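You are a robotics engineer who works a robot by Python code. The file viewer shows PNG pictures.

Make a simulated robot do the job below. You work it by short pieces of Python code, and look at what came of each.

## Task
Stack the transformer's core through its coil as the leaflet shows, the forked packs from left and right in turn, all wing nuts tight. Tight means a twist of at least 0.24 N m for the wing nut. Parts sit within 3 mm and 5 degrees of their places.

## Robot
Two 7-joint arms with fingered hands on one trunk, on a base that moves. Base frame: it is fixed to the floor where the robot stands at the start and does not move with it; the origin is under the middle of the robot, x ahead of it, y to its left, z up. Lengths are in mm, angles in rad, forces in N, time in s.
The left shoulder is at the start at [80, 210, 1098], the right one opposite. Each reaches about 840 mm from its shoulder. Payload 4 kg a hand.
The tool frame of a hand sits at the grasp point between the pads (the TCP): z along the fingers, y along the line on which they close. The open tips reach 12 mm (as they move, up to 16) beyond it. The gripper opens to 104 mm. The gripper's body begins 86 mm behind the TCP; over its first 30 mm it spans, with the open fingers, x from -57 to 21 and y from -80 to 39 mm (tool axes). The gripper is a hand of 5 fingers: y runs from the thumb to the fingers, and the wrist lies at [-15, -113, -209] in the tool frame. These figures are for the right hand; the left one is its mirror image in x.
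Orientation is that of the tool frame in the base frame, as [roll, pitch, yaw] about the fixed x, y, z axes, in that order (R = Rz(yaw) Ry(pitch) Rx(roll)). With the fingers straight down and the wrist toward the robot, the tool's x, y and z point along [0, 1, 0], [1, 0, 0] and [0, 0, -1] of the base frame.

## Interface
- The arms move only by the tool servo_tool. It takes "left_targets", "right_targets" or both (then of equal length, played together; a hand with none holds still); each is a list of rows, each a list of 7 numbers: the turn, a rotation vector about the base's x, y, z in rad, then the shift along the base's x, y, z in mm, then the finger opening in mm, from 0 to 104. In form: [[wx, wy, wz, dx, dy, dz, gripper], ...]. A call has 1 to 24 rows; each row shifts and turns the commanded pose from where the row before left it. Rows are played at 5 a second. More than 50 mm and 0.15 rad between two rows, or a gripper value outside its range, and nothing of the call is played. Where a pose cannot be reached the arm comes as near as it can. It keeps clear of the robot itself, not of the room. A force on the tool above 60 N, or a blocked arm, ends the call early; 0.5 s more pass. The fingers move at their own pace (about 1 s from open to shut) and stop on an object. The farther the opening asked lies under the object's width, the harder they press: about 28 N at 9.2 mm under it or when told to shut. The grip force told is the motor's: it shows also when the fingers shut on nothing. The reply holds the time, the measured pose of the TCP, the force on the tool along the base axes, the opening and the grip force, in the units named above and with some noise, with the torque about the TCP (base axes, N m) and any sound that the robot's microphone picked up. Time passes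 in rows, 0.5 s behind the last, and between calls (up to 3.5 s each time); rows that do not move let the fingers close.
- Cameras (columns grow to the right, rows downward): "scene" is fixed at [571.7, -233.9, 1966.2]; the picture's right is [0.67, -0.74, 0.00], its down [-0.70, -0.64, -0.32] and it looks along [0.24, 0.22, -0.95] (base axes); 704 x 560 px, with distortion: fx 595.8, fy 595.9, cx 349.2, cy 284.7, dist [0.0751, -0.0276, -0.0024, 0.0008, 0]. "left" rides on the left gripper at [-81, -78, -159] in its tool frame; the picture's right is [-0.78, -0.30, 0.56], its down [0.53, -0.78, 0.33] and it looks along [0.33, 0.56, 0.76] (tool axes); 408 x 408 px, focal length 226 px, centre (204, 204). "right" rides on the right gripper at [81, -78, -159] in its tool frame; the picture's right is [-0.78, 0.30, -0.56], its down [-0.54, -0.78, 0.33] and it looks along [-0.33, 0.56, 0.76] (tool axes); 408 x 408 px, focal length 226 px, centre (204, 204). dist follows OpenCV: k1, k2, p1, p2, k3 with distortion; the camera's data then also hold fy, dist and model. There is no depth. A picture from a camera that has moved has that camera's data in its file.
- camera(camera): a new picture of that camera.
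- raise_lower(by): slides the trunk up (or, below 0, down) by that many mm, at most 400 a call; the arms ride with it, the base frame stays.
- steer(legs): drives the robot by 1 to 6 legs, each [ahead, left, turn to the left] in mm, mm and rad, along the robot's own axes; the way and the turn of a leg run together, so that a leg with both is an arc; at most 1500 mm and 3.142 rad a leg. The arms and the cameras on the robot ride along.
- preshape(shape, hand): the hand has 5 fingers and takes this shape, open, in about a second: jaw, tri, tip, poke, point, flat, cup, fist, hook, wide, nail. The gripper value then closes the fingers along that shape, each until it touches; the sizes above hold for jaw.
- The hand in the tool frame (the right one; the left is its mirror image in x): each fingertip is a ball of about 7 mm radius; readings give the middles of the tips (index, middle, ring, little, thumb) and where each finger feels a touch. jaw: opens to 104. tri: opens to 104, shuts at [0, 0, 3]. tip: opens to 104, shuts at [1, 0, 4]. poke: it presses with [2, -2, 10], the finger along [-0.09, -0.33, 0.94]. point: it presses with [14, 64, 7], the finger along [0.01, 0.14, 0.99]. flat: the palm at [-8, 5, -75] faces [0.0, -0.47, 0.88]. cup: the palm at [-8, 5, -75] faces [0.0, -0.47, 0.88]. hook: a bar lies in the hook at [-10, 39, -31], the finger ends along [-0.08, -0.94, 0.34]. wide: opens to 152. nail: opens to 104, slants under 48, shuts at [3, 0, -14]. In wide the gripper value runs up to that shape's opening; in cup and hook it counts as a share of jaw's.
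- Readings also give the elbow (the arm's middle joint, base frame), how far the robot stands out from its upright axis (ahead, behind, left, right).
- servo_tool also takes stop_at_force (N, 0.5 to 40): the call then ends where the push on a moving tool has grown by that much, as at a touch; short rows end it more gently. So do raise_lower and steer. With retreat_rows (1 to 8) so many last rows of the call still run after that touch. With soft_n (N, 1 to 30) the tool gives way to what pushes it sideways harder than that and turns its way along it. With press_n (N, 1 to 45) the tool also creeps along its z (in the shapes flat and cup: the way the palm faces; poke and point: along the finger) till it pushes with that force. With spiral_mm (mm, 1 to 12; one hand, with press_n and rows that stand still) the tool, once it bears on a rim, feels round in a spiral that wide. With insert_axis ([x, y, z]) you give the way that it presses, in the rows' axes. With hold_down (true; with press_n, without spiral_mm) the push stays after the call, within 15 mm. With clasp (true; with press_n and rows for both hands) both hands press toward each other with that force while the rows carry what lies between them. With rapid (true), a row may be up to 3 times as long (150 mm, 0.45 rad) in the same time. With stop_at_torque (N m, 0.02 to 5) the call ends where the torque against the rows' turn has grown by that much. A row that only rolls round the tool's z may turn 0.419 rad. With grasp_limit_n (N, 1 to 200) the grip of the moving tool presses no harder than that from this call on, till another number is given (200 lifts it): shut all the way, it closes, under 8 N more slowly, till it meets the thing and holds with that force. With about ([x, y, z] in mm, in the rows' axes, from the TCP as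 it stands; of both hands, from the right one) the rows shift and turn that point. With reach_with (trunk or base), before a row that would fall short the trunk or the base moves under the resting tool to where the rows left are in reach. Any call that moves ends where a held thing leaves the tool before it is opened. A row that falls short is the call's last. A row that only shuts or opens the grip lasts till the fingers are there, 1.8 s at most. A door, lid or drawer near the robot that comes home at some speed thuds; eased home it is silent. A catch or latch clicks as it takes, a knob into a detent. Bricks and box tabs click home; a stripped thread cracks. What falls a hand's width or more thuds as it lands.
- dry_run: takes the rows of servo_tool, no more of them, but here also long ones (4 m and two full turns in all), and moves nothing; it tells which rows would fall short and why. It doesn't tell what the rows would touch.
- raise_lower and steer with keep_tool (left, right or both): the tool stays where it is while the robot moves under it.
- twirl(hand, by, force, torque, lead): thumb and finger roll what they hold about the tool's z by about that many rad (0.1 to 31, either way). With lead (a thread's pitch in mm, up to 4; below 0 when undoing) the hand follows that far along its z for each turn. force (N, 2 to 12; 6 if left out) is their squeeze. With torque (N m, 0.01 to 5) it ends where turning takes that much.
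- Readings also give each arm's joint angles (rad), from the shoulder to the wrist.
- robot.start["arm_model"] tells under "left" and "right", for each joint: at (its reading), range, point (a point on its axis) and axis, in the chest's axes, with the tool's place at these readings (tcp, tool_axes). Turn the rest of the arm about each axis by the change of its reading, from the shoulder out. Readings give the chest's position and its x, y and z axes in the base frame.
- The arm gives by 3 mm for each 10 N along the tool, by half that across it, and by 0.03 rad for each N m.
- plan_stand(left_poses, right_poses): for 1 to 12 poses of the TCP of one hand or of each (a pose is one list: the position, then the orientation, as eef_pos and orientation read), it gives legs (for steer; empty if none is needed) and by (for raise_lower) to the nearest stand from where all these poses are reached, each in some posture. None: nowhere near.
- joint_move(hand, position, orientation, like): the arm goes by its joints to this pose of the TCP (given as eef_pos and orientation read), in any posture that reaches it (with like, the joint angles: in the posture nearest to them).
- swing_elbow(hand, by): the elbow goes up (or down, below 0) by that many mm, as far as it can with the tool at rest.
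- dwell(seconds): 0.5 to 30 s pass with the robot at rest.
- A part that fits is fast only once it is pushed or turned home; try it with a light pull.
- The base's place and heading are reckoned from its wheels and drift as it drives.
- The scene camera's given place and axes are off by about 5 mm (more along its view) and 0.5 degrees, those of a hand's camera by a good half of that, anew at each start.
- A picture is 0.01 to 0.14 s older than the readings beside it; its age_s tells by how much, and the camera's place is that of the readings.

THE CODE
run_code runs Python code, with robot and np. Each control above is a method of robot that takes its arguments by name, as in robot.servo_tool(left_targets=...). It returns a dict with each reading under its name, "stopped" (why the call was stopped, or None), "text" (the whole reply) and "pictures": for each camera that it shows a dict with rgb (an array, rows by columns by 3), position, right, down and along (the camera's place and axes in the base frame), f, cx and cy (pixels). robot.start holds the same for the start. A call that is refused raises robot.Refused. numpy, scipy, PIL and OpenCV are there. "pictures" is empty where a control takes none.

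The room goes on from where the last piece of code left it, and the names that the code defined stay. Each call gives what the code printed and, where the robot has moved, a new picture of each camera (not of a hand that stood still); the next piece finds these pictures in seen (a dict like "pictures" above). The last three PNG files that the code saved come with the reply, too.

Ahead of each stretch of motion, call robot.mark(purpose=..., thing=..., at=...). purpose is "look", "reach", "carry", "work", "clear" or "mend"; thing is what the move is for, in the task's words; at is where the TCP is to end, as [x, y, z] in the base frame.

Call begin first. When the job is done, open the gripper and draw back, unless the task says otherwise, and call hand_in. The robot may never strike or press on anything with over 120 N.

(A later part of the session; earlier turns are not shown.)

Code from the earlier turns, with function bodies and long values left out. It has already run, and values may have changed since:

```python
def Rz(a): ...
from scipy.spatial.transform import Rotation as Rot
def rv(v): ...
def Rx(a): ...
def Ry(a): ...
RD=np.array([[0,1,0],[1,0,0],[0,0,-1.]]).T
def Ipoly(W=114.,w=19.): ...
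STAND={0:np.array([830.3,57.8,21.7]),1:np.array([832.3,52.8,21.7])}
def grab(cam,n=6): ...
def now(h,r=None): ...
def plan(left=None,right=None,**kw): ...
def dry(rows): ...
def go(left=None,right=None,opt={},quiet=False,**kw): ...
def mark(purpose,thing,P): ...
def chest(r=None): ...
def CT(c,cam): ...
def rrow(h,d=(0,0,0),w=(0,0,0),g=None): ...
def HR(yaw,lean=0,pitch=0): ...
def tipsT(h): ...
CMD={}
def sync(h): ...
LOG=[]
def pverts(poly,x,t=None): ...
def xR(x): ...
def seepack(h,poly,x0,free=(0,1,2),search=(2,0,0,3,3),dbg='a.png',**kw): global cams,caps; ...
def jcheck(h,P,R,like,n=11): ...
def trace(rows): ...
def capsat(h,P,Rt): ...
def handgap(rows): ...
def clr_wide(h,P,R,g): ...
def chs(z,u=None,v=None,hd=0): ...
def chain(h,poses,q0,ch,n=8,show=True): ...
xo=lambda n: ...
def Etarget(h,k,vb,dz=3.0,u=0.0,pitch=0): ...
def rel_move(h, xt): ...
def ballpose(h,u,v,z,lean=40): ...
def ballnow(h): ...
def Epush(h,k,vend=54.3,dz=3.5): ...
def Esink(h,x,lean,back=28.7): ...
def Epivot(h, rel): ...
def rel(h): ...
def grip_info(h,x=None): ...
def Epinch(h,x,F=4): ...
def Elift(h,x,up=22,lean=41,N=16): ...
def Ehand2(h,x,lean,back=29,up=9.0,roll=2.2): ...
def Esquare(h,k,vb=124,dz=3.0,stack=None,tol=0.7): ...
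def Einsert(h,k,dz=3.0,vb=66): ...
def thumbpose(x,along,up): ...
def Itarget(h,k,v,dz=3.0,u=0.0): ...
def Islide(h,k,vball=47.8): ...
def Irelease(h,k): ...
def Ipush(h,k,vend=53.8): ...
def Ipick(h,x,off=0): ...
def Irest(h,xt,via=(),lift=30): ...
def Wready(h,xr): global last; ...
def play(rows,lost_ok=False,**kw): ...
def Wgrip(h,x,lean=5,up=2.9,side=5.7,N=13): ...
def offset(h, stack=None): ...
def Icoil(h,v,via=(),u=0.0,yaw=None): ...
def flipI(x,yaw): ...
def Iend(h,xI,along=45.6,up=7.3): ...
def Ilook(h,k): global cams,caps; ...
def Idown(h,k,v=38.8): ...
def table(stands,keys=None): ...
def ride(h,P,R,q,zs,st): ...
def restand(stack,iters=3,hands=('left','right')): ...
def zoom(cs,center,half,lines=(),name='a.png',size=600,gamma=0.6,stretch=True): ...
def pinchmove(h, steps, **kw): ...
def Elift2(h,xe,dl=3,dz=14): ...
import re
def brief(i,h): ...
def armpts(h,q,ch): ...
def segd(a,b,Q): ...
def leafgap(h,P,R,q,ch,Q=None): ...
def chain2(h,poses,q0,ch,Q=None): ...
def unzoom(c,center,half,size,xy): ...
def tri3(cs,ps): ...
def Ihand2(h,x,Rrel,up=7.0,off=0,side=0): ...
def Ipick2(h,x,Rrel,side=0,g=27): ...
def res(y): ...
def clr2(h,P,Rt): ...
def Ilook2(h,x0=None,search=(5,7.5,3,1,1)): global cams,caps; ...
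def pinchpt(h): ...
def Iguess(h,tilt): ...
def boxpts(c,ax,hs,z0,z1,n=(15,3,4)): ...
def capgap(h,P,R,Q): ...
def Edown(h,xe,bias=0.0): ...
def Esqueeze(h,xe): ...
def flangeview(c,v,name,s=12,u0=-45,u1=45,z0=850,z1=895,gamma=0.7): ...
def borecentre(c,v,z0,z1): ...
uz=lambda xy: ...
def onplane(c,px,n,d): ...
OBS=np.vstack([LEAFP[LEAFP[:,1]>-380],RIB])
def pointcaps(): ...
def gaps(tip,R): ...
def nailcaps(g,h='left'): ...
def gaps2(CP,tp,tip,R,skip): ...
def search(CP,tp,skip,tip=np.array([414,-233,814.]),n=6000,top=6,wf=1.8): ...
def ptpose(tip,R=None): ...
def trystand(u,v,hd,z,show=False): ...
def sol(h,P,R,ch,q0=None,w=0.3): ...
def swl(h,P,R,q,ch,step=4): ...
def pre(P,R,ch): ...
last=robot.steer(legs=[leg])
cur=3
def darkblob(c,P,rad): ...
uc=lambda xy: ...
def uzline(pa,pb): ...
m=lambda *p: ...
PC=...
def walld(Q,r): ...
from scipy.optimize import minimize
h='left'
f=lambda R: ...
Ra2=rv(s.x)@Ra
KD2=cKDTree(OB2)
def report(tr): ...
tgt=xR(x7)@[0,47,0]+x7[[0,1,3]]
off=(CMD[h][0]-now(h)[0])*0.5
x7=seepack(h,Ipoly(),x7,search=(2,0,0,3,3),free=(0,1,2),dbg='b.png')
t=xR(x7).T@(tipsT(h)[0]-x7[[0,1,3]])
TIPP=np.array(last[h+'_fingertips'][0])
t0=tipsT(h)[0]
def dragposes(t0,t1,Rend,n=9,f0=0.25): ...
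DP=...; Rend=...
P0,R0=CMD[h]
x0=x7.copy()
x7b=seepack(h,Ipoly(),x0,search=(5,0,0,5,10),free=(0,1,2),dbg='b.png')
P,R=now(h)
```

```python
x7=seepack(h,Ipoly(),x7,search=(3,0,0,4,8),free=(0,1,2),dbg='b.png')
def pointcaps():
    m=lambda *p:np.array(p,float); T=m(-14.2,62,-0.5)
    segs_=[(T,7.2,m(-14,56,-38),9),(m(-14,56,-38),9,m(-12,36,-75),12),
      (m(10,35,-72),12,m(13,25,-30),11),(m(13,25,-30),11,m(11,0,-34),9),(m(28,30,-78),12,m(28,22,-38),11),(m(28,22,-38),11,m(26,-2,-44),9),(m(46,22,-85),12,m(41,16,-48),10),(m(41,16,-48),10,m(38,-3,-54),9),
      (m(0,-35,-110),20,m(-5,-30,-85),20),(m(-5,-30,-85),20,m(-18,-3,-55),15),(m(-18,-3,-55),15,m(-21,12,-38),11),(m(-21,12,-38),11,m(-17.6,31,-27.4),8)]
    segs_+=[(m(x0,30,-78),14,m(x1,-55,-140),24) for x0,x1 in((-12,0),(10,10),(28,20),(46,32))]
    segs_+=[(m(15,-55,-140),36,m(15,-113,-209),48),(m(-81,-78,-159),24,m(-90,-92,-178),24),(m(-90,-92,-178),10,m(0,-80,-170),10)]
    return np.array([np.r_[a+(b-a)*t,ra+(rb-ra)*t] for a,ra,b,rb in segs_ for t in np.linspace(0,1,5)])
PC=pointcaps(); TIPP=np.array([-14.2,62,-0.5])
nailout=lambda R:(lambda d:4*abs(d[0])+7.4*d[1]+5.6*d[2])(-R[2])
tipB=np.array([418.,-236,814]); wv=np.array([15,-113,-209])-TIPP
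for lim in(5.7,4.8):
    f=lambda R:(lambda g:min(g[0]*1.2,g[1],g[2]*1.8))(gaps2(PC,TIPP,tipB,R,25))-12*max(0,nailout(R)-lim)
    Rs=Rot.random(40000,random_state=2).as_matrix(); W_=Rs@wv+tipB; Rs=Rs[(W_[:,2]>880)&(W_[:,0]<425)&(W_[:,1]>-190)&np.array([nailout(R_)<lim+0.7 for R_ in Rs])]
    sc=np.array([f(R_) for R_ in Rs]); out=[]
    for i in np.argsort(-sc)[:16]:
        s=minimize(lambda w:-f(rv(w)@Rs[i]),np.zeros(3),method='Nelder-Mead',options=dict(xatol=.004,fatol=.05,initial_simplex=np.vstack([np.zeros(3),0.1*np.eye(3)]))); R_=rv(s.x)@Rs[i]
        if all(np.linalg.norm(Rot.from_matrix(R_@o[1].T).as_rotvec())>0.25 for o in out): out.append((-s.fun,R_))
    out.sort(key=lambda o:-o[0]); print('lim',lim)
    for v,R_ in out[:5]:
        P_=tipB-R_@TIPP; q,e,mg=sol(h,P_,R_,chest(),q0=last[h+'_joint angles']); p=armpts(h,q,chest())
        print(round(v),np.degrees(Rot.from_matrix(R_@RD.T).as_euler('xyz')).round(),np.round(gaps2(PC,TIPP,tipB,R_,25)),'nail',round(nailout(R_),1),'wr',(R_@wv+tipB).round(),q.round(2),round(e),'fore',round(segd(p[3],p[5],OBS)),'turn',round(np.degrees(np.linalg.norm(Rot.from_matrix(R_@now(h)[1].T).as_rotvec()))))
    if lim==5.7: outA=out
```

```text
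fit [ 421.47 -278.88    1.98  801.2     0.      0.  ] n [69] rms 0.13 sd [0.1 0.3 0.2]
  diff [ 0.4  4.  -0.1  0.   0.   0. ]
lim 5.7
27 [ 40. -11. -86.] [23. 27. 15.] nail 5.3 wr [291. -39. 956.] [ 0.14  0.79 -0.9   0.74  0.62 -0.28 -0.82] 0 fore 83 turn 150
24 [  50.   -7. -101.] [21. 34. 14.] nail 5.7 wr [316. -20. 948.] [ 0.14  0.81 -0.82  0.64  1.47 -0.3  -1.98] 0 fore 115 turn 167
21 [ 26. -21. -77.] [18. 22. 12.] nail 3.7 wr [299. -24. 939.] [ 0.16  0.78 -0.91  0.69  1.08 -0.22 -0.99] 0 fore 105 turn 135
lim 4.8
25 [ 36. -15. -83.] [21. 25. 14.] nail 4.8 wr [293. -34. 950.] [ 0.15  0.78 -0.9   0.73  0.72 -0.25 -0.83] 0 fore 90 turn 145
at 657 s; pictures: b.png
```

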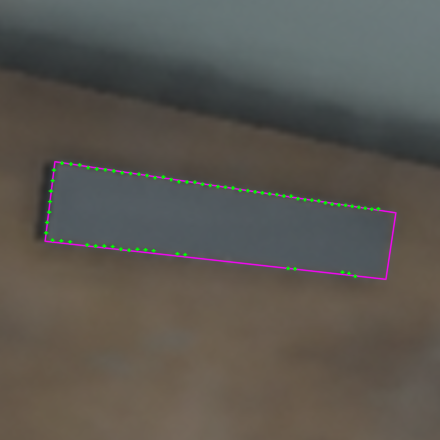

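```python
Rb3=outA[0][1]; Rb3=Rz(np.radians(-85))@Ry(np.radians(-12.5))@Rx(np.radians(39))@RD; print(np.round(gaps2(PC,TIPP,tipB,Rb3,25)),nailout(Rb3))
Rn=now(h)[1]; w=Rot.from_matrix(Rb3@Rn.T).as_rotvec(); Ri=lambda t:rv(w*t)@Rn; t0=tipsT(h)[0]
Wl=[(*ptpose(t0+[-2,12,25],Rn),104),(*ptpose([398,-95,862],Ri(0.12)),104),(*ptpose([385,-55,880],Ri(0.5)),104),(*ptpose([402,-85,862],Ri(0.9)),104),(*ptpose([414,-150,842],Rb3),104)]
rows=plan(left=Wl,vmax=24,wmax=0.13,rnd=20); dry(rows); report(trace(rows)[h][::2])
q=chain2(h,[now(h)]+[w_[:2] for w_ in Wl]+[ptpose(tipB+[0,0,12],Rb3),ptpose(tipB-[0,0,3],Rb3)],last[h+'_joint angles'],chest(),OBS)
print('drag'); report([ptpose(tipB+(np.array([381,20,814])-tipB)*t,Rb3) for t in np.linspace(0,1,7)])
```

```text
[22. 28. 14.] 5.104815991853489
25 rows; dry: every row is in reach
left fingertips at the last pose, as now bent (base frame): [[1277.0, 71.0, 839.0], [1225.0, 132.0, 883.0], [1230.0, 140.0, 896.0], [1234.0, 147.0, 906.0], [1243.0, 90.0, 851.0]]
[ 410. -173.  816.] [32. 52. 21.] 58
[ 405. -143.  842.] [37. 75. 48.] 60
[ 400. -103.  859.] [42. 71. 63.] 64
[399. -85. 868.] [44. 57. 71.] 73
[397. -75. 873.] [48. 50. 76.] 71
[392. -65. 877.] [56. 59. 81.] 73
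[390. -61. 880.] [57. 72. 84.] 74
[391. -65. 879.] [57. 79. 85.] 77
[395. -73. 876.] [53. 85. 84.] 80
[399. -80. 871.] [46. 95. 76.] 74
[403. -92. 862.] [ 39. 105.  64.] 69
[ 410. -130.  849.] [30. 85. 50.] 64
[ 414. -150.  842.] [26. 72. 42.] 54
[ 359. -177.  844.] [-0.05  0.74 -0.08  0.81  0.57 -1.06  1.2 ] err 0 mg 0.77 elb [ 75. 151. 994.] wr [ 332.   -5. 1007.] leaf (114, 45)
[ 355. -167.  869.] [-0.03  0.72 -0.08  0.93  0.55 -1.15  1.24] err 0 mg 0.85 elb [ 72. 157. 990.] wr [ 328.    5. 1032.] leaf (114, 51)
[339. -88. 886.] [ 0.12  0.58 -0.14  1.25  0.51 -1.31  0.96] err 0 mg 0.69 elb [ 49. 195. 967.] wr [ 306.   71. 1060.] leaf (169, 74)
[336. -16. 871.] [ 0.32  0.4  -0.31  1.51  0.42 -1.17  0.06] err 0 mg 0.84 elb [  7. 232. 946.] wr [ 259.  112. 1057.] leaf (211, 80)
[396. -23. 851.] [ 0.44  0.41 -0.5   1.35  0.64 -0.76 -1.06] err 0 mg 1.22 elb [ 11. 248. 947.] wr [ 270.  107. 1006.] leaf (207, 112)
[420. -87. 837.] [ 0.32  0.54 -0.59  1.1   0.72 -0.54 -1.26] err 0 mg 1.07 elb [ 49. 232. 964.] wr [287.  50. 980.] leaf (155, 71)
[ 424. -173.  821.] [ 0.05  0.71 -0.56  0.78  0.63 -0.36 -1.07] err 0 mg 0.75 elb [ 81. 178. 991.] wr [291. -36. 964.] leaf (83, 26)
[ 424. -173.  806.] [ 0.04  0.72 -0.58  0.72  0.69 -0.31 -1.12] err 0 mg 0.69 elb [ 83. 176. 992.] wr [291. -36. 949.] leaf (88, 27)
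drag
[ 418. -236.  814.] [22. 28. 14.] 46
[ 412. -193.  814.] [28. 39. 14.] 27
[ 406. -151.  814.] [35. 62. 14.] 33
[ 400. -108.  814.] [41. 89. 14.] 16
[393. -65. 814.] [ 47. 124.  14.] 14
[387. -23. 814.] [ 53. 160.  14.] -4
[381.  20. 814.] [ 59. 196.  14.] -7
at 657 s; pictures: scene
```

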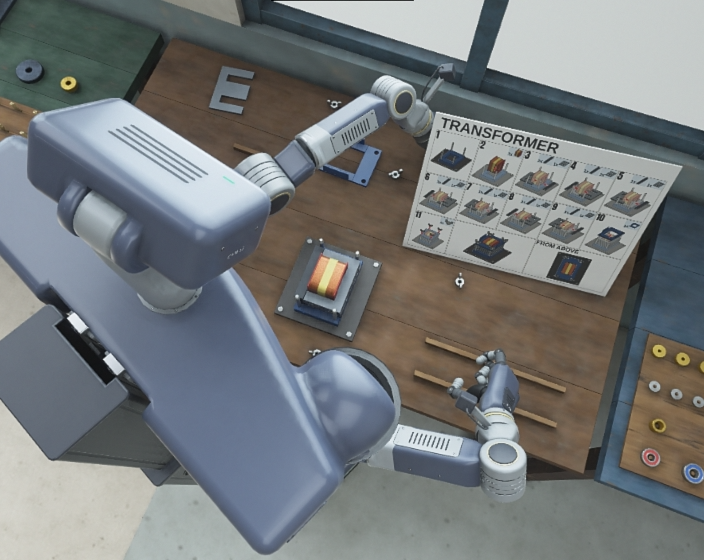

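```python
mark('mend','straight pack behind the leaflet',ptpose(tipB,Rb3)[0])
play(rows)
x7=seepack(h,Ipoly(),x7,search=(3,0,0,4,5),free=(0,1,2),dbg='b.png'); print(tipsT(h).round(1),last[h+'_fingertips'])
S=CT(grab('scene',8),'scene'); P,R=now(h); zoom([S],[330,-20,930],200,size=900,name='a.png',gamma=0.8,stretch=False,lines=[(PC[:,:3]@R.T+P,(255,0,255))])
```

```text
track err left [-0.1 -0.2 -2.6] [0.04 0.27 0.31]
  track err left [-1.5 -0.9 -1.9] [ 0.13 -0.01  0.31]
left T [418.4 -87.8 834.6] rpy [ 39.  -12.4 -84.6] F [ 0.9 -0.1 -0.6] M [-0.02  0.01  0.04] w 0.0 gf 0.1 q [ 0.3   0.54 -0.58  1.08  0.69 -0.52 -1.23] elb [ 49. 232. 962.]
    tips [-14.3, 63.3, 1.2] [-17.6, 31.0, -27.4] mean F 
  t 663.1 chest z 1230.8 []
fit [ 421.8 -278.7    2.4  801.2    0.     0. ] n [76] rms 0.35 sd [0.3 0.9 0.5]
  diff [0.3 0.2 0.4 0.  0.  0. ]
[[ 414.1 -152.4  838.5]
 [ 389.4  -73.1  882.6]
 [ 396.1  -67.8  896. ]
 [ 402.5  -63.2  906.1]
 [ 390.2 -118.6  851.2]] [[-14.3, 63.3, 1.2], [10.5, -6.6, -56.6], [24.9, -8.3, -63.1], [36.9, -10.0, -67.1], [-17.6, 31.0, -27.4]]
at 663 s; pictures: scene, left, b.png, a.png
```

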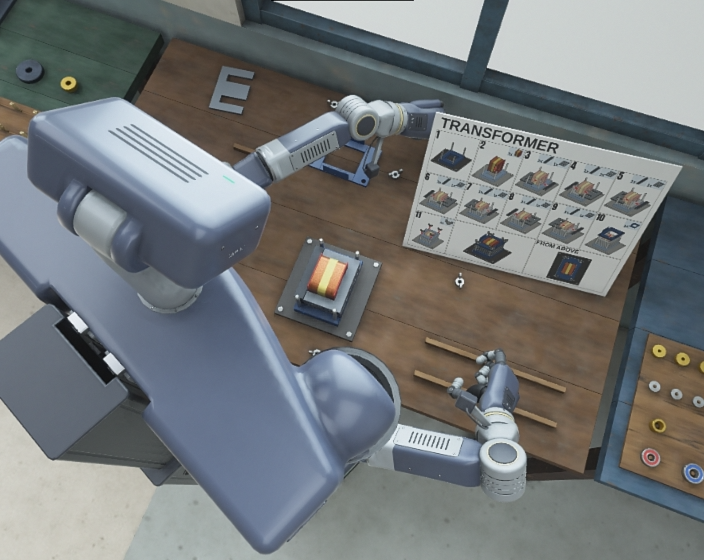

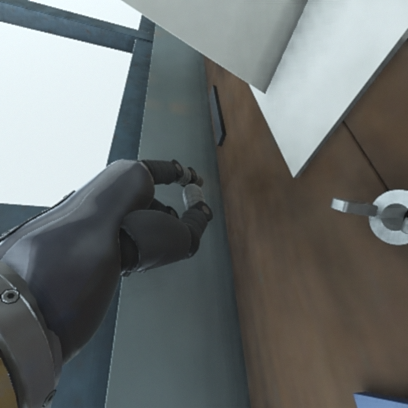

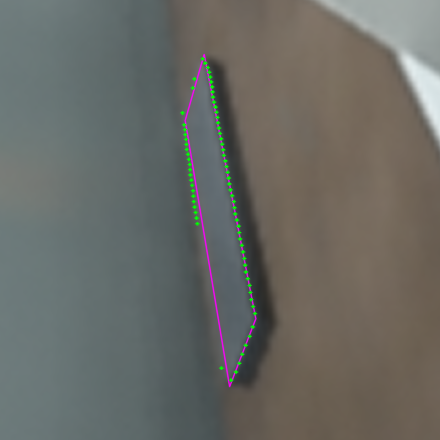

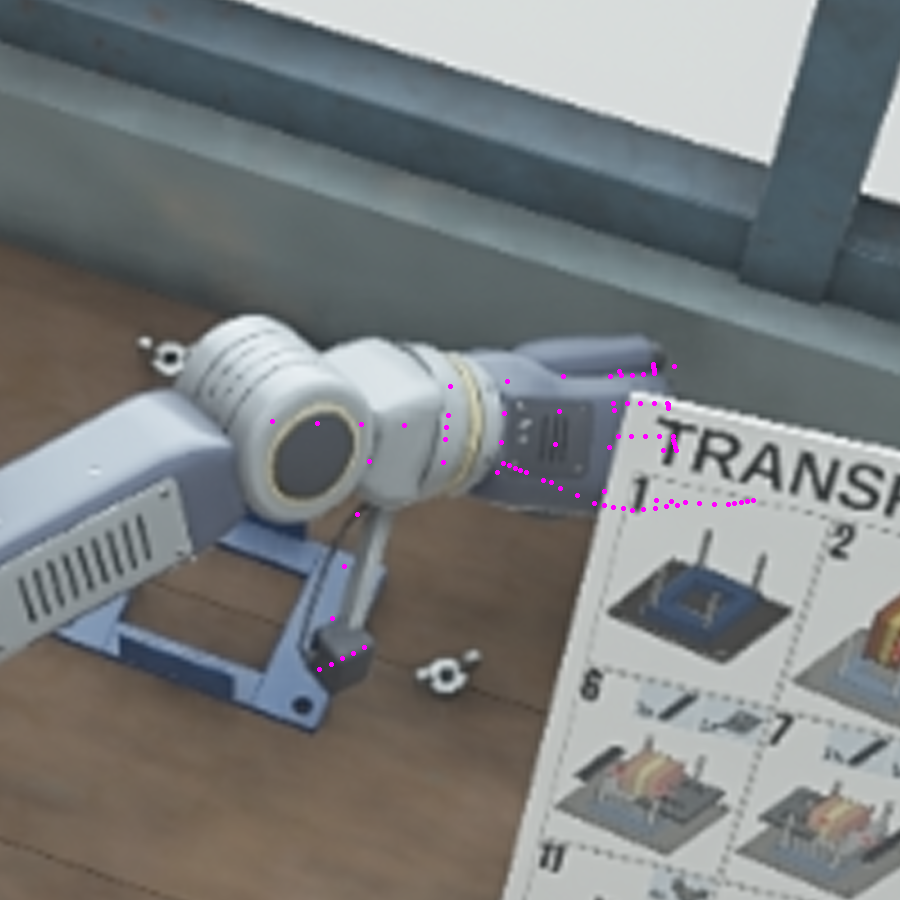

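```python
x7=np.array([421.5,-279.5,2.0,801.2,0,0]); TIPP=np.array(last[h+'_fingertips'][0]); tgt=xR(x7)@[-0.5,43,0]+x7[[0,1,3]]; print(tgt)
off=(CMD[h][0]-now(h)[0])*0.5
go(left=[(ptpose([tgt[0],tgt[1]+22,829],Rb3)[0]+off,Rb3,104),(ptpose([tgt[0],tgt[1],822],Rb3)[0]+off,Rb3,104)],vmax=10,rnd=10,opt=dict(stop_at_force=3))
assert not last['stopped'],last['stopped']
t=xR(x7).T@(tipsT(h)[0]-x7[[0,1,3]]); print(t.round(1)); d=np.clip(xR(x7)@[-0.5-t[0],43-t[1],0],-3,3)*0.7
play({h:[rrow(h,(d[0]/2,d[1]/2,-1.4))]*2+[rrow(h,(0,0,-1.4))]*9},stop_at_force=2.0,quiet=True); print(last['stopped'])
play({h:[rrow(h)]*3},press_n=4,insert_axis=[0,0,-1]); P,R=now(h)
print('tip',(xR(x7).T@(tipsT(h)[0]-x7[[0,1,3]])).round(1),'touch',[None if t is None else (P+R@np.array(t)).round(1) for t in last.get(h+'_touch') or []])
```

```text
[ 419.49962623 -236.54364419  801.2       ]
  track err left [-0.1  0.5 -1.3] [0.   0.04 0.35]
left T [ 424.8 -171.1  817.5] rpy [ 39.  -12.5 -84.6] F [-0.2 -0.1 -0.2] M [ 0.01 -0.01 -0.01] w 0.0 gf 0.0 q [ 0.03  0.72 -0.55  0.75  0.61 -0.34 -1.06] elb [ 81. 179. 990.]
    tips [-14.3, 63.3, 1.2] [-17.6, 31.0, -27.4] mean F 
  t 667.2 chest z 1230.8 []
[ 0.5 43.8 20.3]
stopped in row 11 (left hand): the force on the tool changed by as much as was asked; the commanded pose now lies on the row's line, as far along as the tool got
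left T [ 422.9 -171.2  806.3] rpy [ 39.  -12.9 -84.6] F [-0.4  0.5  3.3] M [-0.21 -0.02  0.01] w 96.2 gf 0.1 q [ 0.02  0.72 -0.57  0.7   0.68 -0.28 -1.11] elb [ 81. 178. 992.]
    tips [-13.3, 63.0, 0.0] [-17.6, 31.0, -27.4] mean F [-0.25  0.19  2.83]
  t 670.8 chest z 1230.8 ['left_touch: [[-17.6, 65.8, 5.4], -, -, -, -]']
tip [-1.4 44.4 11. ] touch [array([ 419. , -239.4,  806.1]), None, None, None, None]
at 671 s; pictures: scene, left
```

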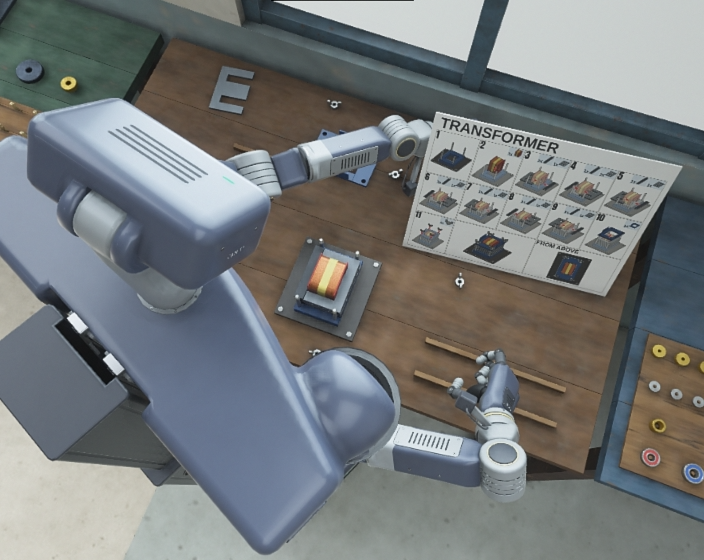

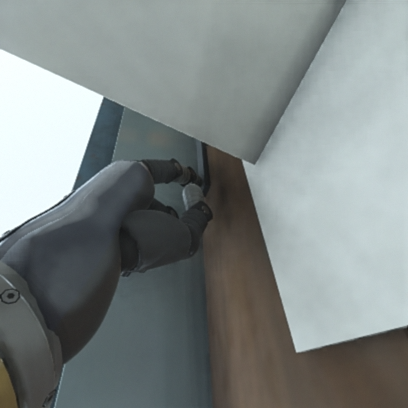

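```python
cA=CT(grab(h,6),h); TIPP=np.array(last[h+'_fingertips'][0]); t0=tipsT(h)[0]; P0,R0=CMD[h]
R1=Rz(np.radians(-85))@Ry(np.radians(-4))@Rz(np.radians(85))@R0; print(np.round(gaps2(PC,TIPP,t0+[0,10,0],R1,25)),nailout(R1))
mark('work','straight pack (draw it out from behind the leaflet)',[385,80,805])
tp=P0+R0@TIPP
go(left=[(tp+[0,2,0]-R1@TIPP,R1,104),(tp+[-1,11,0]-R1@TIPP,R1,104)],vmax=3,wmax=0.035,rnd=2,opt=dict(press_n=3.2,insert_axis=[0,0,-1]))
cB=CT(grab(h,6),h); xs_=x7.copy(); xs_[1]+=11
zoom([cA,cB],[420,-255,807],60,size=750,name='a.png',gamma=0.6,lines=[(np.vstack(pverts(Ipoly(),x7,6)[:2]),(255,0,255)),(np.vstack(pverts(Ipoly(),xs_,6)[:2]),(0,255,0))])
```

```text
[24. 30.  8.] 4.422376866505754
left T [ 421.  -162.5  800.5] rpy [ 38.9 -16.8 -84.9] F [ 0.9 -2.5  2.4] M [-0.12  0.03  0.02] w 0.0 gf 0.1 q [ 0.11  0.7  -0.69  0.72  1.   -0.22 -1.33] elb [ 81. 199. 986.]
    tips [-14.0, 63.2, -0.1] [-17.6, 31.0, -27.4] mean F 
  t 672.6 chest z 1230.8 ['left_touch: [[-16.5, 61.3, 3.9], -, -, -, -]']
at 673 s; pictures: scene, left, a.png
```

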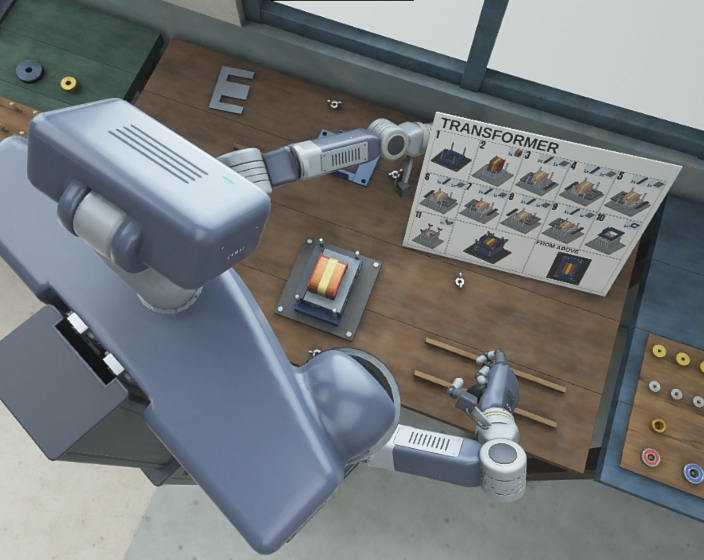

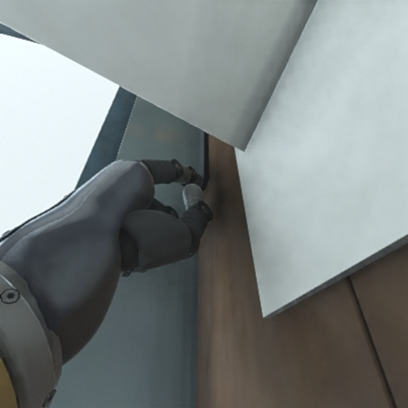

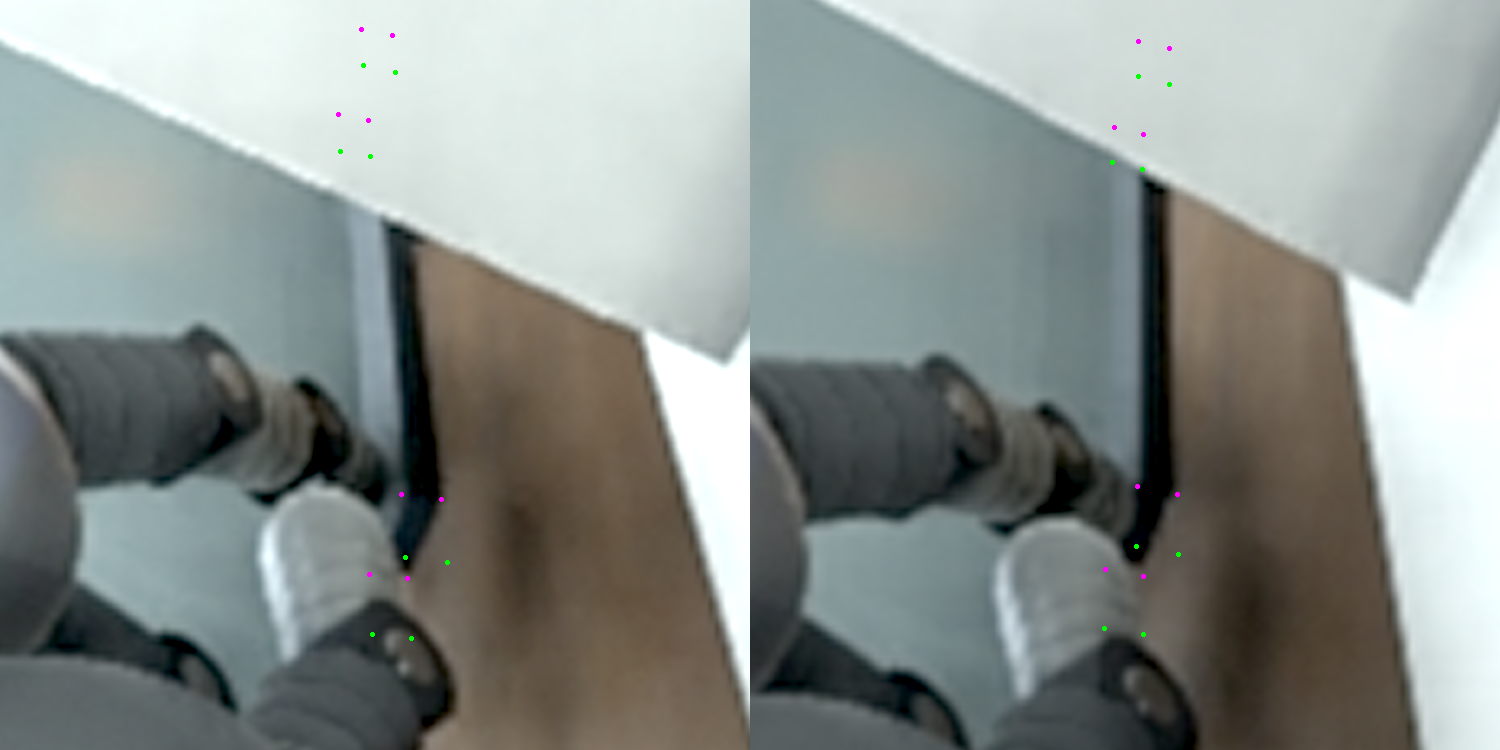

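```python
print('tip',(xR(x7).T@(tipsT(h)[0]-x7[[0,1,3]])).round(1))
for i,l in enumerate(LOG):
    if 104<i<140 and 'right' in l[0]:
        r=np.array(l[0]['right']); t=l[2]; g=lambda k:(re.search('right_'+k+r': (.*)',t) or [0,None])[1]
        if g('touch'): print(i,len(r),r[:,3:6].sum(0).round(),l[1],g('ft_force'),g('gripper_force'),g('touch'))
print(LOG[-1][2])
```

```text
tip [-4.  53.4  9.3]
113 9 [  1.  -0. -12.] {'stop_at_force': 2.0} [0.6, 0.8, 1.0] 0.0 [[5.3, 17.1, -7.6], -, -, -, -]
114 2 [0. 0. 0.] {'press_n': 3} [1.1, 0.0, 2.3] 0.0 [[6.5, 16.6, -7.1], -, -, -, -]
115 1 [0. 0. 0.] {'press_n': 3, 'grasp_limit_n': 6} [-0.3, -0.9, 1.8] 5.4 [[2.3, 10.5, -10.1], -, -, -, [1.6, -10.2, -12.8]]
116 12 [-137.   94.   22.] {'grasp_limit_n': 12} [0.2, 0.0, -1.6] 12.2 [[0.5, 7.6, -7.8], -, -, -, [0.7, -10.9, -9.3]]
117 9 [ -2.  -1. -12.] {'stop_at_force': 1.8} [-0.6, 0.6, -1.6] 12.4 [[-0.5, 8.7, -7.9], -, -, -, [1.1, -11.1, -8.8]]
121 2 [0. 0. 0.] {'grasp_limit_n': 11} [-1.0, -1.0, 1.9] 11.0 [[6.0, 57.4, -5.4], -, -, -, [0.7, -55.4, -4.7]]
122 4 [ 0.  0. 14.] {} [0.0, -0.6, -0.5] 11.3 [[6.7, 57.6, -4.0], -, -, -, [0.1, -55.0, -3.3]]
123 14 [-60. 324.  14.] {} [0.6, -0.9, -1.9] 10.7 [[6.0, 56.6, -3.4], -, -, -, [1.1, -58.3, -3.4]]
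124 7 [-3. 12.  0.] {'stop_at_force': 2.8} [1.1, -1.9, 0.0] 10.7 [[6.4, 56.5, -2.8], -, -, -, [0.1, -56.3, -4.7]]
125 4 [-1.  1. -4.] {'stop_at_force': 2.2} [0.8, -1.3, -0.2] 10.9 [[5.7, 56.6, -3.7], -, -, -, [-0.6, -57.5, -3.7]]
126 1 [0. 0. 0.] {} [0.0, -1.9, -0.6] 0.0 [[14.1, 60.5, -32.5], -, -, -, [7.9, -62.2, -28.9]]
129 5 [-3.  8. -1.] {'stop_at_force': 3.5} [0.8, -0.7, 1.0] 0.1 [[11.8, 47.4, 4.7], -, -, -, [5.9, -50.8, 3.7]]
clock: 672.6
left_eef_pos: [1287.6, 59.7, 800.5]
left_orientation: [2.771, -0.644, 0.693]
left_ft_force: [1.8, -2.0, 2.4]
left_moment: [-0.12, -0.02, 0.02]
left_gripper_width: 0.0
left_gripper_force: 0.1
left_shape: point
left_fingertips: [[-14.0, 63.2, -0.1], [10.5, -6.6, -56.6], [24.9, -8.3, -63.1], [36.9, -10.0, -67.1], [-17.6, 31.0, -27.4]]
left_touch: [[-16.5, 61.3, 3.9], -, -, -, -]
left_joint angles: [0.113, 0.698, -0.693, 0.721, 1.005, -0.216, -1.333]
left_elbow: [839.2, 271.3, 986.5]
right_eef_pos: [867.0, -256.1, 890.6]
right_orientation: [3.139, -0.633, 1.51]
right_ft_force: [0.3, 0.1, 0.7]
right_moment: [-0.01, 0.0, -0.01]
right_gripper_width: 41.2
right_gripper_force: 0.0
right_shape: nail
right_fingertips: [[0.5, 27.4, -14.7], [-7.4, -3.2, -47.8], [-25.6, -6.4, -55.7], [-36.2, -8.3, -62.0], [1.8, -28.7, -14.8]]
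right_joint angles: [0.461, -0.072, 0.555, 1.967, 0.958, -1.848, -0.482]
right_elbow: [607.8, -145.0, 929.4]
left joints allow a turn about the tool's z of: [1.222, -1.571]
trunk travel left (down, up): [-603.0, 237.0]
robot x, y, heading: [569.7, 46.3, -0.055]
stands out: [752.0, 270.0, 314.0, 477.0]
chest position: [569.3, 43.2, 1230.8]
chest axes: [[0.9983, -0.0578, -0.0018], [0.0578, 0.9983, 0.0006], [0.0017, -0.0007, 1.0]]
at 673 s; pictures: none, as the robot has not moved
```

```python
TIPP=np.array([-14,63.2,0.]); tC=np.array([419,-237.5,810.5])
for az in(-85,-80,-90):
  for ln in(39,34,30):
    for pit in(-17,-14):
        R_=Rz(np.radians(az))@Ry(np.radians(pit))@Rx(np.radians(ln))@RD; Q=(PC[:,:3]-TIPP)@R_.T+tC; fl=Q[:,2]-PC[:,3]-800; fl[:5]=99
        print(az,ln,pit,np.round(gaps2(PC,TIPP,tC,R_,25)),'nail',round(nailout(R_),1),'lowest seg',fl.argmin()//5,round(fl.min()))
P,R=now(h); Q=PC[:,:3]@R.T+P
zoom([cB],P+R@[-20,20,-30],45,size=800,name='a.png',gamma=0.6,lines=[([[q[0],q[1],800] for q in Q[50:60]],(0,255,0)),(Q[50:60],(255,0,255))])
```

```text
-85 39 -17 [22. 27.  7.] nail 4.4 lowest seg 10 9
-85 39 -14 [22. 27.  9.] nail 4.9 lowest seg 10 11
-85 34 -17 [16. 35.  9.] nail 4.4 lowest seg 10 11
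-85 34 -14 [16. 35. 12.] nail 4.9 lowest seg 10 14
-85 30 -17 [11. 41. 11.] nail 4.4 lowest seg 10 13
-85 30 -14 [11. 38. 14.] nail 4.9 lowest seg 10 16
-80 39 -17 [28. 20.  7.] nail 4.4 lowest seg 10 9
-80 39 -14 [28. 17.  9.] nail 4.9 lowest seg 10 11
-80 34 -17 [22. 23.  9.] nail 4.4 lowest seg 10 11
-80 34 -14 [21. 18. 12.] nail 4.9 lowest seg 10 14
-80 30 -17 [17. 26. 11.] nail 4.4 lowest seg 10 13
-80 30 -14 [17. 20. 14.] nail 4.9 lowest seg 10 16
-90 39 -17 [16. 35.  7.] nail 4.4 lowest seg 10 9
-90 39 -14 [16. 34.  9.] nail 4.9 lowest seg 10 11
-90 34 -17 [10. 42.  9.] nail 4.4 lowest seg 10 11
-90 34 -14 [10. 42. 12.] nail 4.9 lowest seg 10 14
-90 30 -17 [ 5. 48. 11.] nail 4.4 lowest seg 10 13
-90 30 -14 [ 5. 48. 14.] nail 4.9 lowest seg 10 16
at 673 s; pictures: a.png
```

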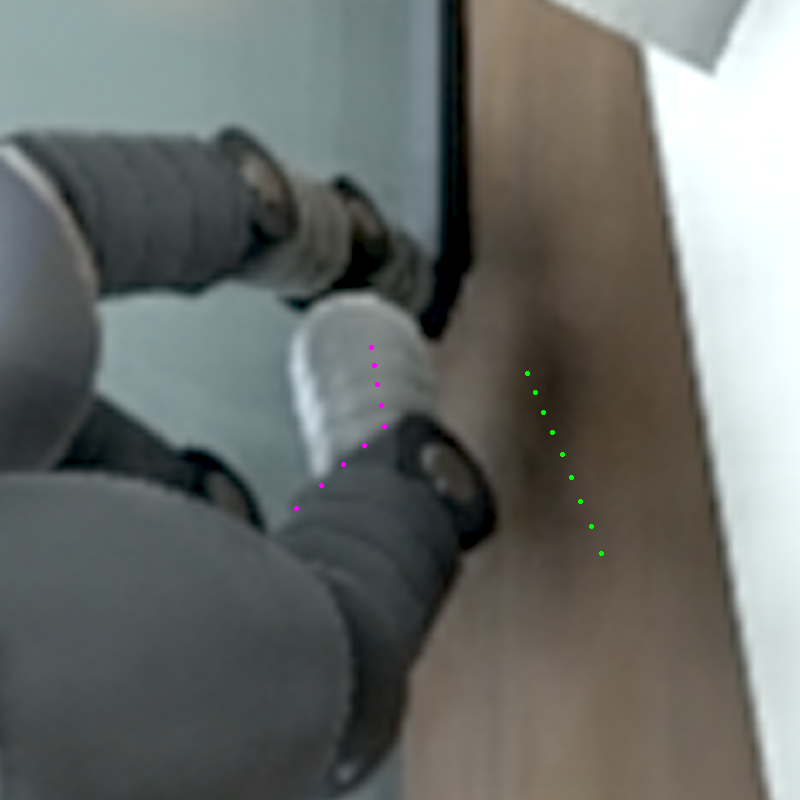

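```python
import inspect
print(TIPP, x7, cur, STAND)
print(now('left'), CMD)
```

```text
[-14.   63.2   0. ] [ 421.5 -279.5    2.   801.2    0.     0. ] 3 {0: array([833.35361126,  57.85308612,  21.86541185]), 1: array([834.70486246,  55.46226451,  21.65464804]), 2: array([836.36054037,  56.62853072,  21.49862041]), 3: array([836.36054037,  56.62853072,  21.49862041])}
(array([ 420.97073101, -162.51193029,  800.5       ]), array([[ 0.75966112,  0.08468685,  0.64478145],
       [ 0.24987193, -0.95338606, -0.16917162],
       [ 0.60039904,  0.28962589, -0.74541119]])) {'left': (array([ 420.97073101, -162.51193029,  800.5       ]), array([[ 0.75966112,  0.08468685,  0.64478145],
       [ 0.24987193, -0.95338606, -0.16917162],
       [ 0.60039904,  0.28962589, -0.74541119]])), 'right': (array([ -85.52546534, -302.10370327,  889.7       ]), array([[ 0.34222074,  0.90544542,  0.25110467],
       [ 0.73067641, -0.42446243,  0.53473696],
       [ 0.59075963,  0.00047818, -0.80684746]]))}
at 673 s; pictures: none, as the robot has not moved
```

```python
from PIL import Image
cl=robot.camera(camera='left'); cs_=robot.camera(camera='scene')
Image.fromarray(np.asarray(cl['pictures']['left']['rgb'],np.uint8)).resize((816,816)).save('a.png')
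Image.fromarray(np.asarray(cs_['pictures']['scene']['rgb'],np.uint8)).resize((1408,1120)).save('b.png')
print(last['text'])
```

```text
clock: 672.6
left_eef_pos: [1287.6, 59.7, 800.5]
left_orientation: [2.771, -0.644, 0.693]
left_ft_force: [1.8, -2.0, 2.4]
left_moment: [-0.12, -0.02, 0.02]
left_gripper_width: 0.0
left_gripper_force: 0.1
left_shape: point
left_fingertips: [[-14.0, 63.2, -0.1], [10.5, -6.6, -56.6], [24.9, -8.3, -63.1], [36.9, -10.0, -67.1], [-17.6, 31.0, -27.4]]
left_touch: [[-16.5, 61.3, 3.9], -, -, -, -]
left_joint angles: [0.113, 0.698, -0.693, 0.721, 1.005, -0.216, -1.333]
left_elbow: [839.2, 271.3, 986.5]
right_eef_pos: [867.0, -256.1, 890.6]
right_orientation: [3.139, -0.633, 1.51]
right_ft_force: [0.3, 0.1, 0.7]
right_moment: [-0.01, 0.0, -0.01]
right_gripper_width: 41.2
right_gripper_force: 0.0
right_shape: nail
right_fingertips: [[0.5, 27.4, -14.7], [-7.4, -3.2, -47.8], [-25.6, -6.4, -55.7], [-36.2, -8.3, -62.0], [1.8, -28.7, -14.8]]
right_joint angles: [0.461, -0.072, 0.555, 1.967, 0.958, -1.848, -0.482]
right_elbow: [607.8, -145.0, 929.4]
left joints allow a turn about the tool's z of: [1.222, -1.571]
trunk travel left (down, up): [-603.0, 237.0]
robot x, y, heading: [569.7, 46.3, -0.055]
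stands out: [752.0, 270.0, 314.0, 477.0]
chest position: [569.3, 43.2, 1230.8]
chest axes: [[0.9983, -0.0578, -0.0018], [0.0578, 0.9983, 0.0006], [0.0017, -0.0007, 1.0]]
at 673 s; pictures: a.png, b.png
```

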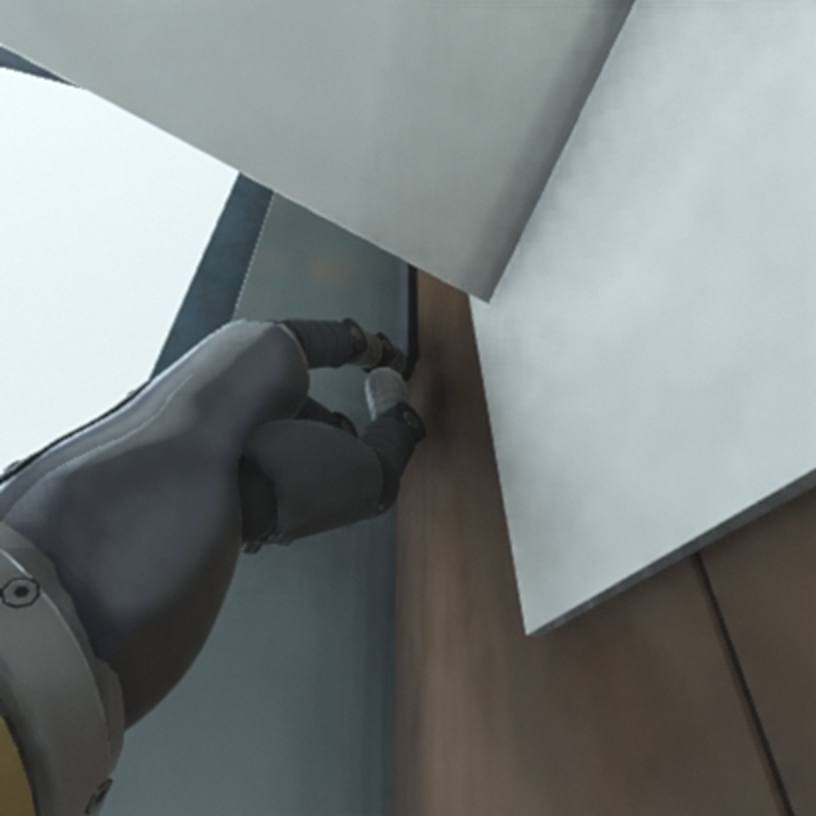

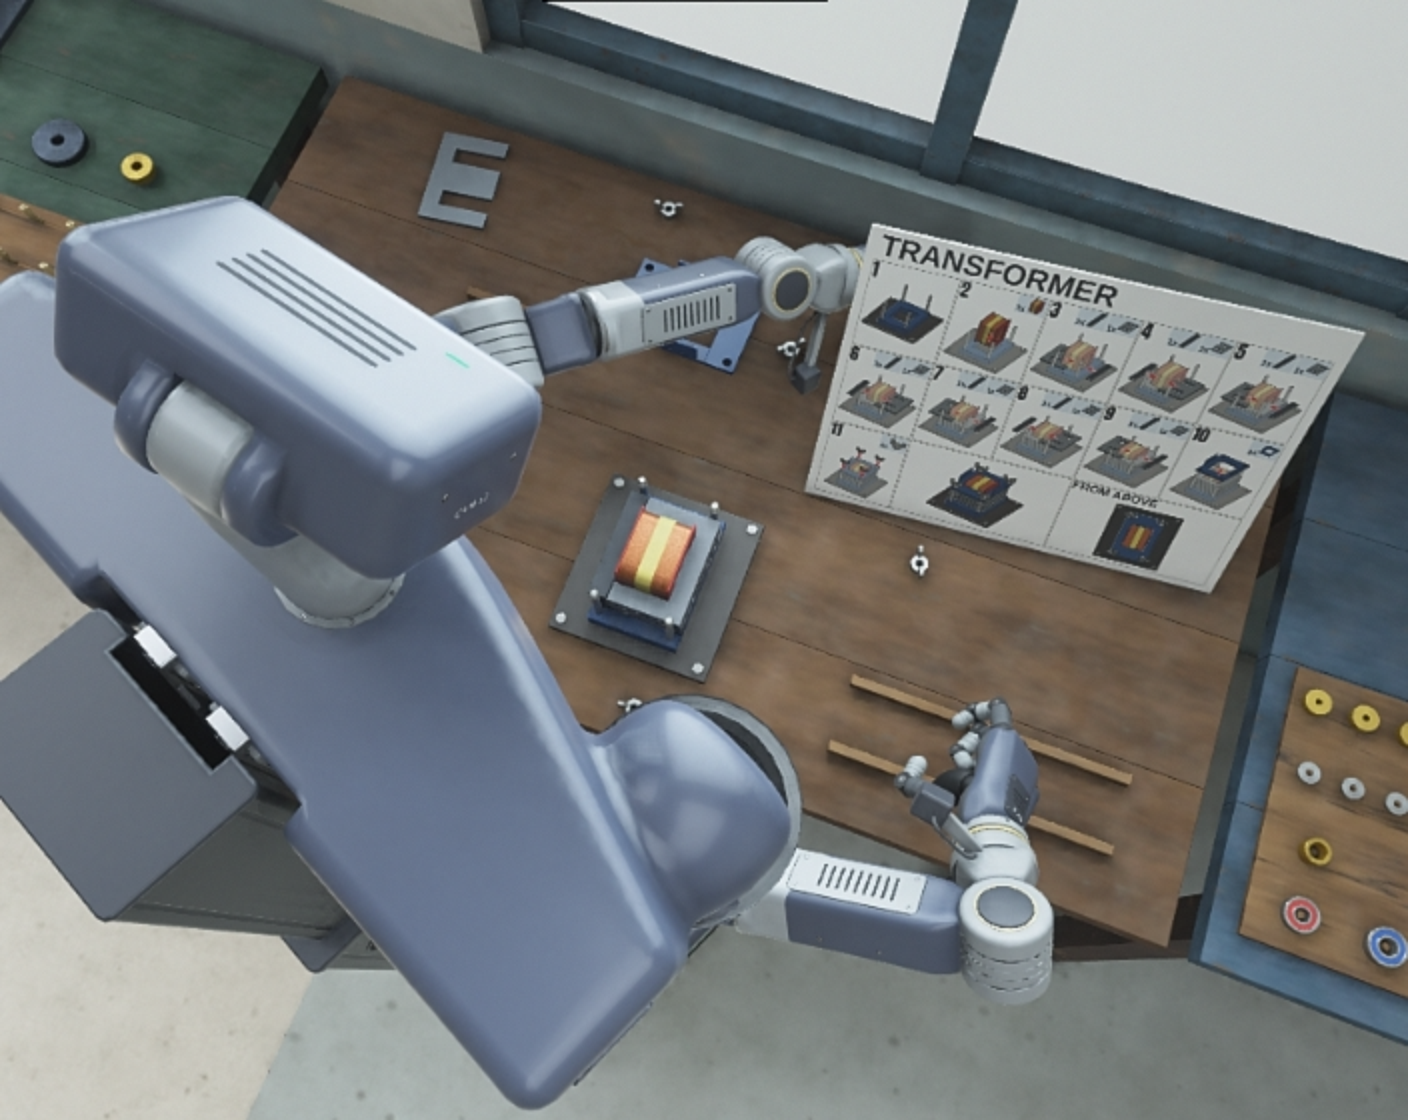

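```python
def PR(az,ln,pit): return Rz(np.radians(az))@Ry(np.radians(pit))@Rx(np.radians(ln))@RD
P,R=now('left'); tip0=P+R@TIPP; print(tip0, nailout(R))
print(Rot.from_matrix(R@RD.T).as_euler('xyz',degrees=True))
for az,ln,pit in [(-83,33,-16),(-84.9,38.9,-16.8),(-84,36,-16),(-83,30,-16)]:
    R1=PR(az,ln,pit); print(az,ln,pit,round(nailout(R1),2)); report([ptpose((419,-237.5,810.5),R1)])
```

```text
[ 415.68768439 -226.26413637  810.39876952] 4.432667246932544
[ 38.8500605  -16.83555975 -84.9238848 ]
-83 33 -16 4.57
[ 419. -238.  810.] [17. 32. 10.] 44
-84.9 38.9 -16.8 4.44
[ 419. -238.  810.] [22. 27.  7.] 36
-84 36 -16 4.58
[ 419. -238.  810.] [20. 30.  9.] 41
-83 30 -16 4.54
[ 419. -238.  810.] [13. 34. 12.] 45
at 673 s; pictures: none, as the robot has not moved
```

```python
R1=PR(-84,35,-16); print(nailout(R1))
Pa,_=ptpose((415.7,-227,816),R); Pb,_=ptpose((419.5,-239,815),R1); Pc,_=ptpose((419.5,-239,812),R1)
mark('mend','straight pack (last one, behind the leaflet)',Pc)
sync('left')
go(left=[(Pa,R,104),(Pb,R1,104),(Pc,R1,104)],vmax=8,wmax=0.04,opt=dict(stop_at_force=5))
P,R=now('left'); print(P+R@TIPP, last['left_touch'])
```

```text
4.575260905400095
  track err left [2.6 1.7 0.3] [ 0.04 -0.29  0.22]
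left T [ 426.9 -173.4  802.6] rpy [ 35.3 -16.  -83.9] F [-0.5  0.3  1.5] M [-0.03  0.04  0.01] w 96.0 gf 0.1 q [ 0.06  0.76 -0.66  0.64  1.   -0.27 -1.28] elb [ 92. 186. 999.]
    tips [-12.8, 63.5, 0.5] [-17.6, 31.0, -27.4] mean F 
  t 674.1 chest z 1230.8 ['left_touch: [[-16.9, 60.8, 5.4], -, -, -, -]']
[ 422.2559666  -237.28181841  812.22820891] [[-16.9, 60.8, 5.4], None, None, None, None]
at 674 s; pictures: scene, left
```

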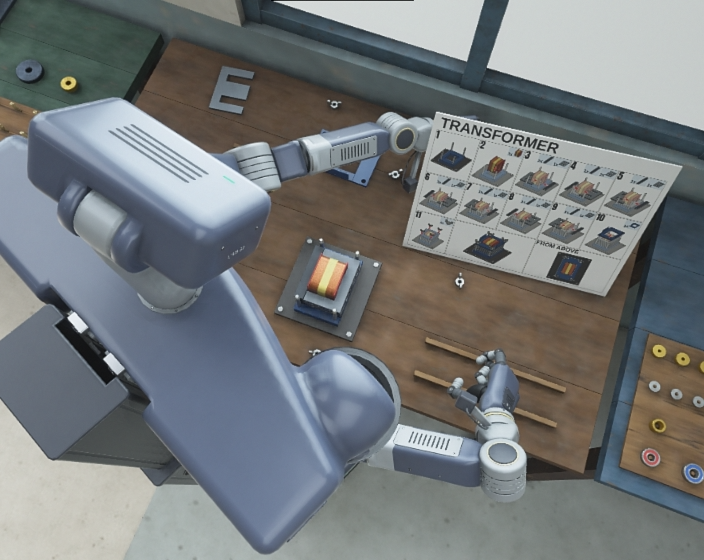

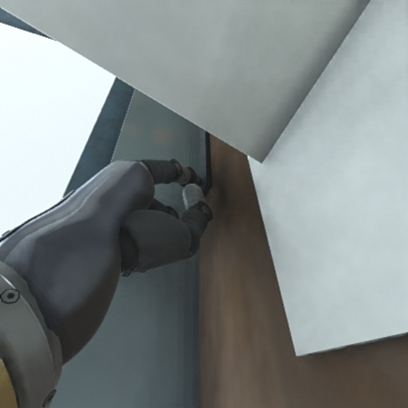

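```python
print(P+R@np.array(last['left_touch'][0]), P+R@np.array(last['left_fingertips'][0]))
ZD=[0,0,-1]
play({'left':[rrow('left')]*4},press_n=9,insert_axis=ZD)
P,R=now('left'); print(P+R@np.array(last['left_touch'][0]), P+R@np.array(last['left_fingertips'][0]), last['left_touch']); print(last['text'][-600:])
```

```text
[ 422.93781584 -236.57288372  805.71956134] [ 423.53941971 -237.35473039  812.58518502]
left T [ 426.1 -173.8  798.1] rpy [ 35.2 -16.6 -83.8] F [0.7 0.6 6.2] M [-0.42  0.03  0.06] w 96.0 gf 0.1 q [ 0.06  0.76 -0.67  0.62  1.1  -0.24 -1.37] elb [  92.  182. 1003.]
    tips [-12.7, 64.9, -1.0] [-17.6, 31.0, -27.4] mean F [0.18 1.25 4.33]
  t 675.4 chest z 1232.0 ['left_touch: [[-15.0, 66.8, 2.8], -, -, -, -]']
[ 422.82034803 -241.67803123  806.67546721] [ 422.17285808 -238.64502837  810.37974182] [[-15.0, 66.8, 2.8], None, None, None, None]

right_gripper_force: 0.1
right_shape: nail
right_fingertips: [[0.5, 27.4, -14.7], [-7.4, -3.2, -47.8], [-25.6, -6.4, -55.7], [-36.2, -8.3, -62.0], [1.8, -28.7, -14.8]]
right_joint angles: [0.459, -0.072, 0.555, 1.965, 0.956, -1.847, -0.482]
right_elbow: [607.8, -143.6, 930.0]
left joints allow a turn about the tool's z of: [0.698, -0.349]
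trunk travel left (down, up): [-603.0, 237.0]
robot x, y, heading: [569.7, 46.3, -0.055]
stands out: [763.0, 270.0, 305.0, 476.0]
chest position: [568.7, 43.4, 1232.0]
chest axes: [[0.9983, -0.0577, -0.0011], [0.0577, 0.9983, 0.0002], [0.0011, -0.0003, 1.0]]
at 675 s; pictures: scene, left
```

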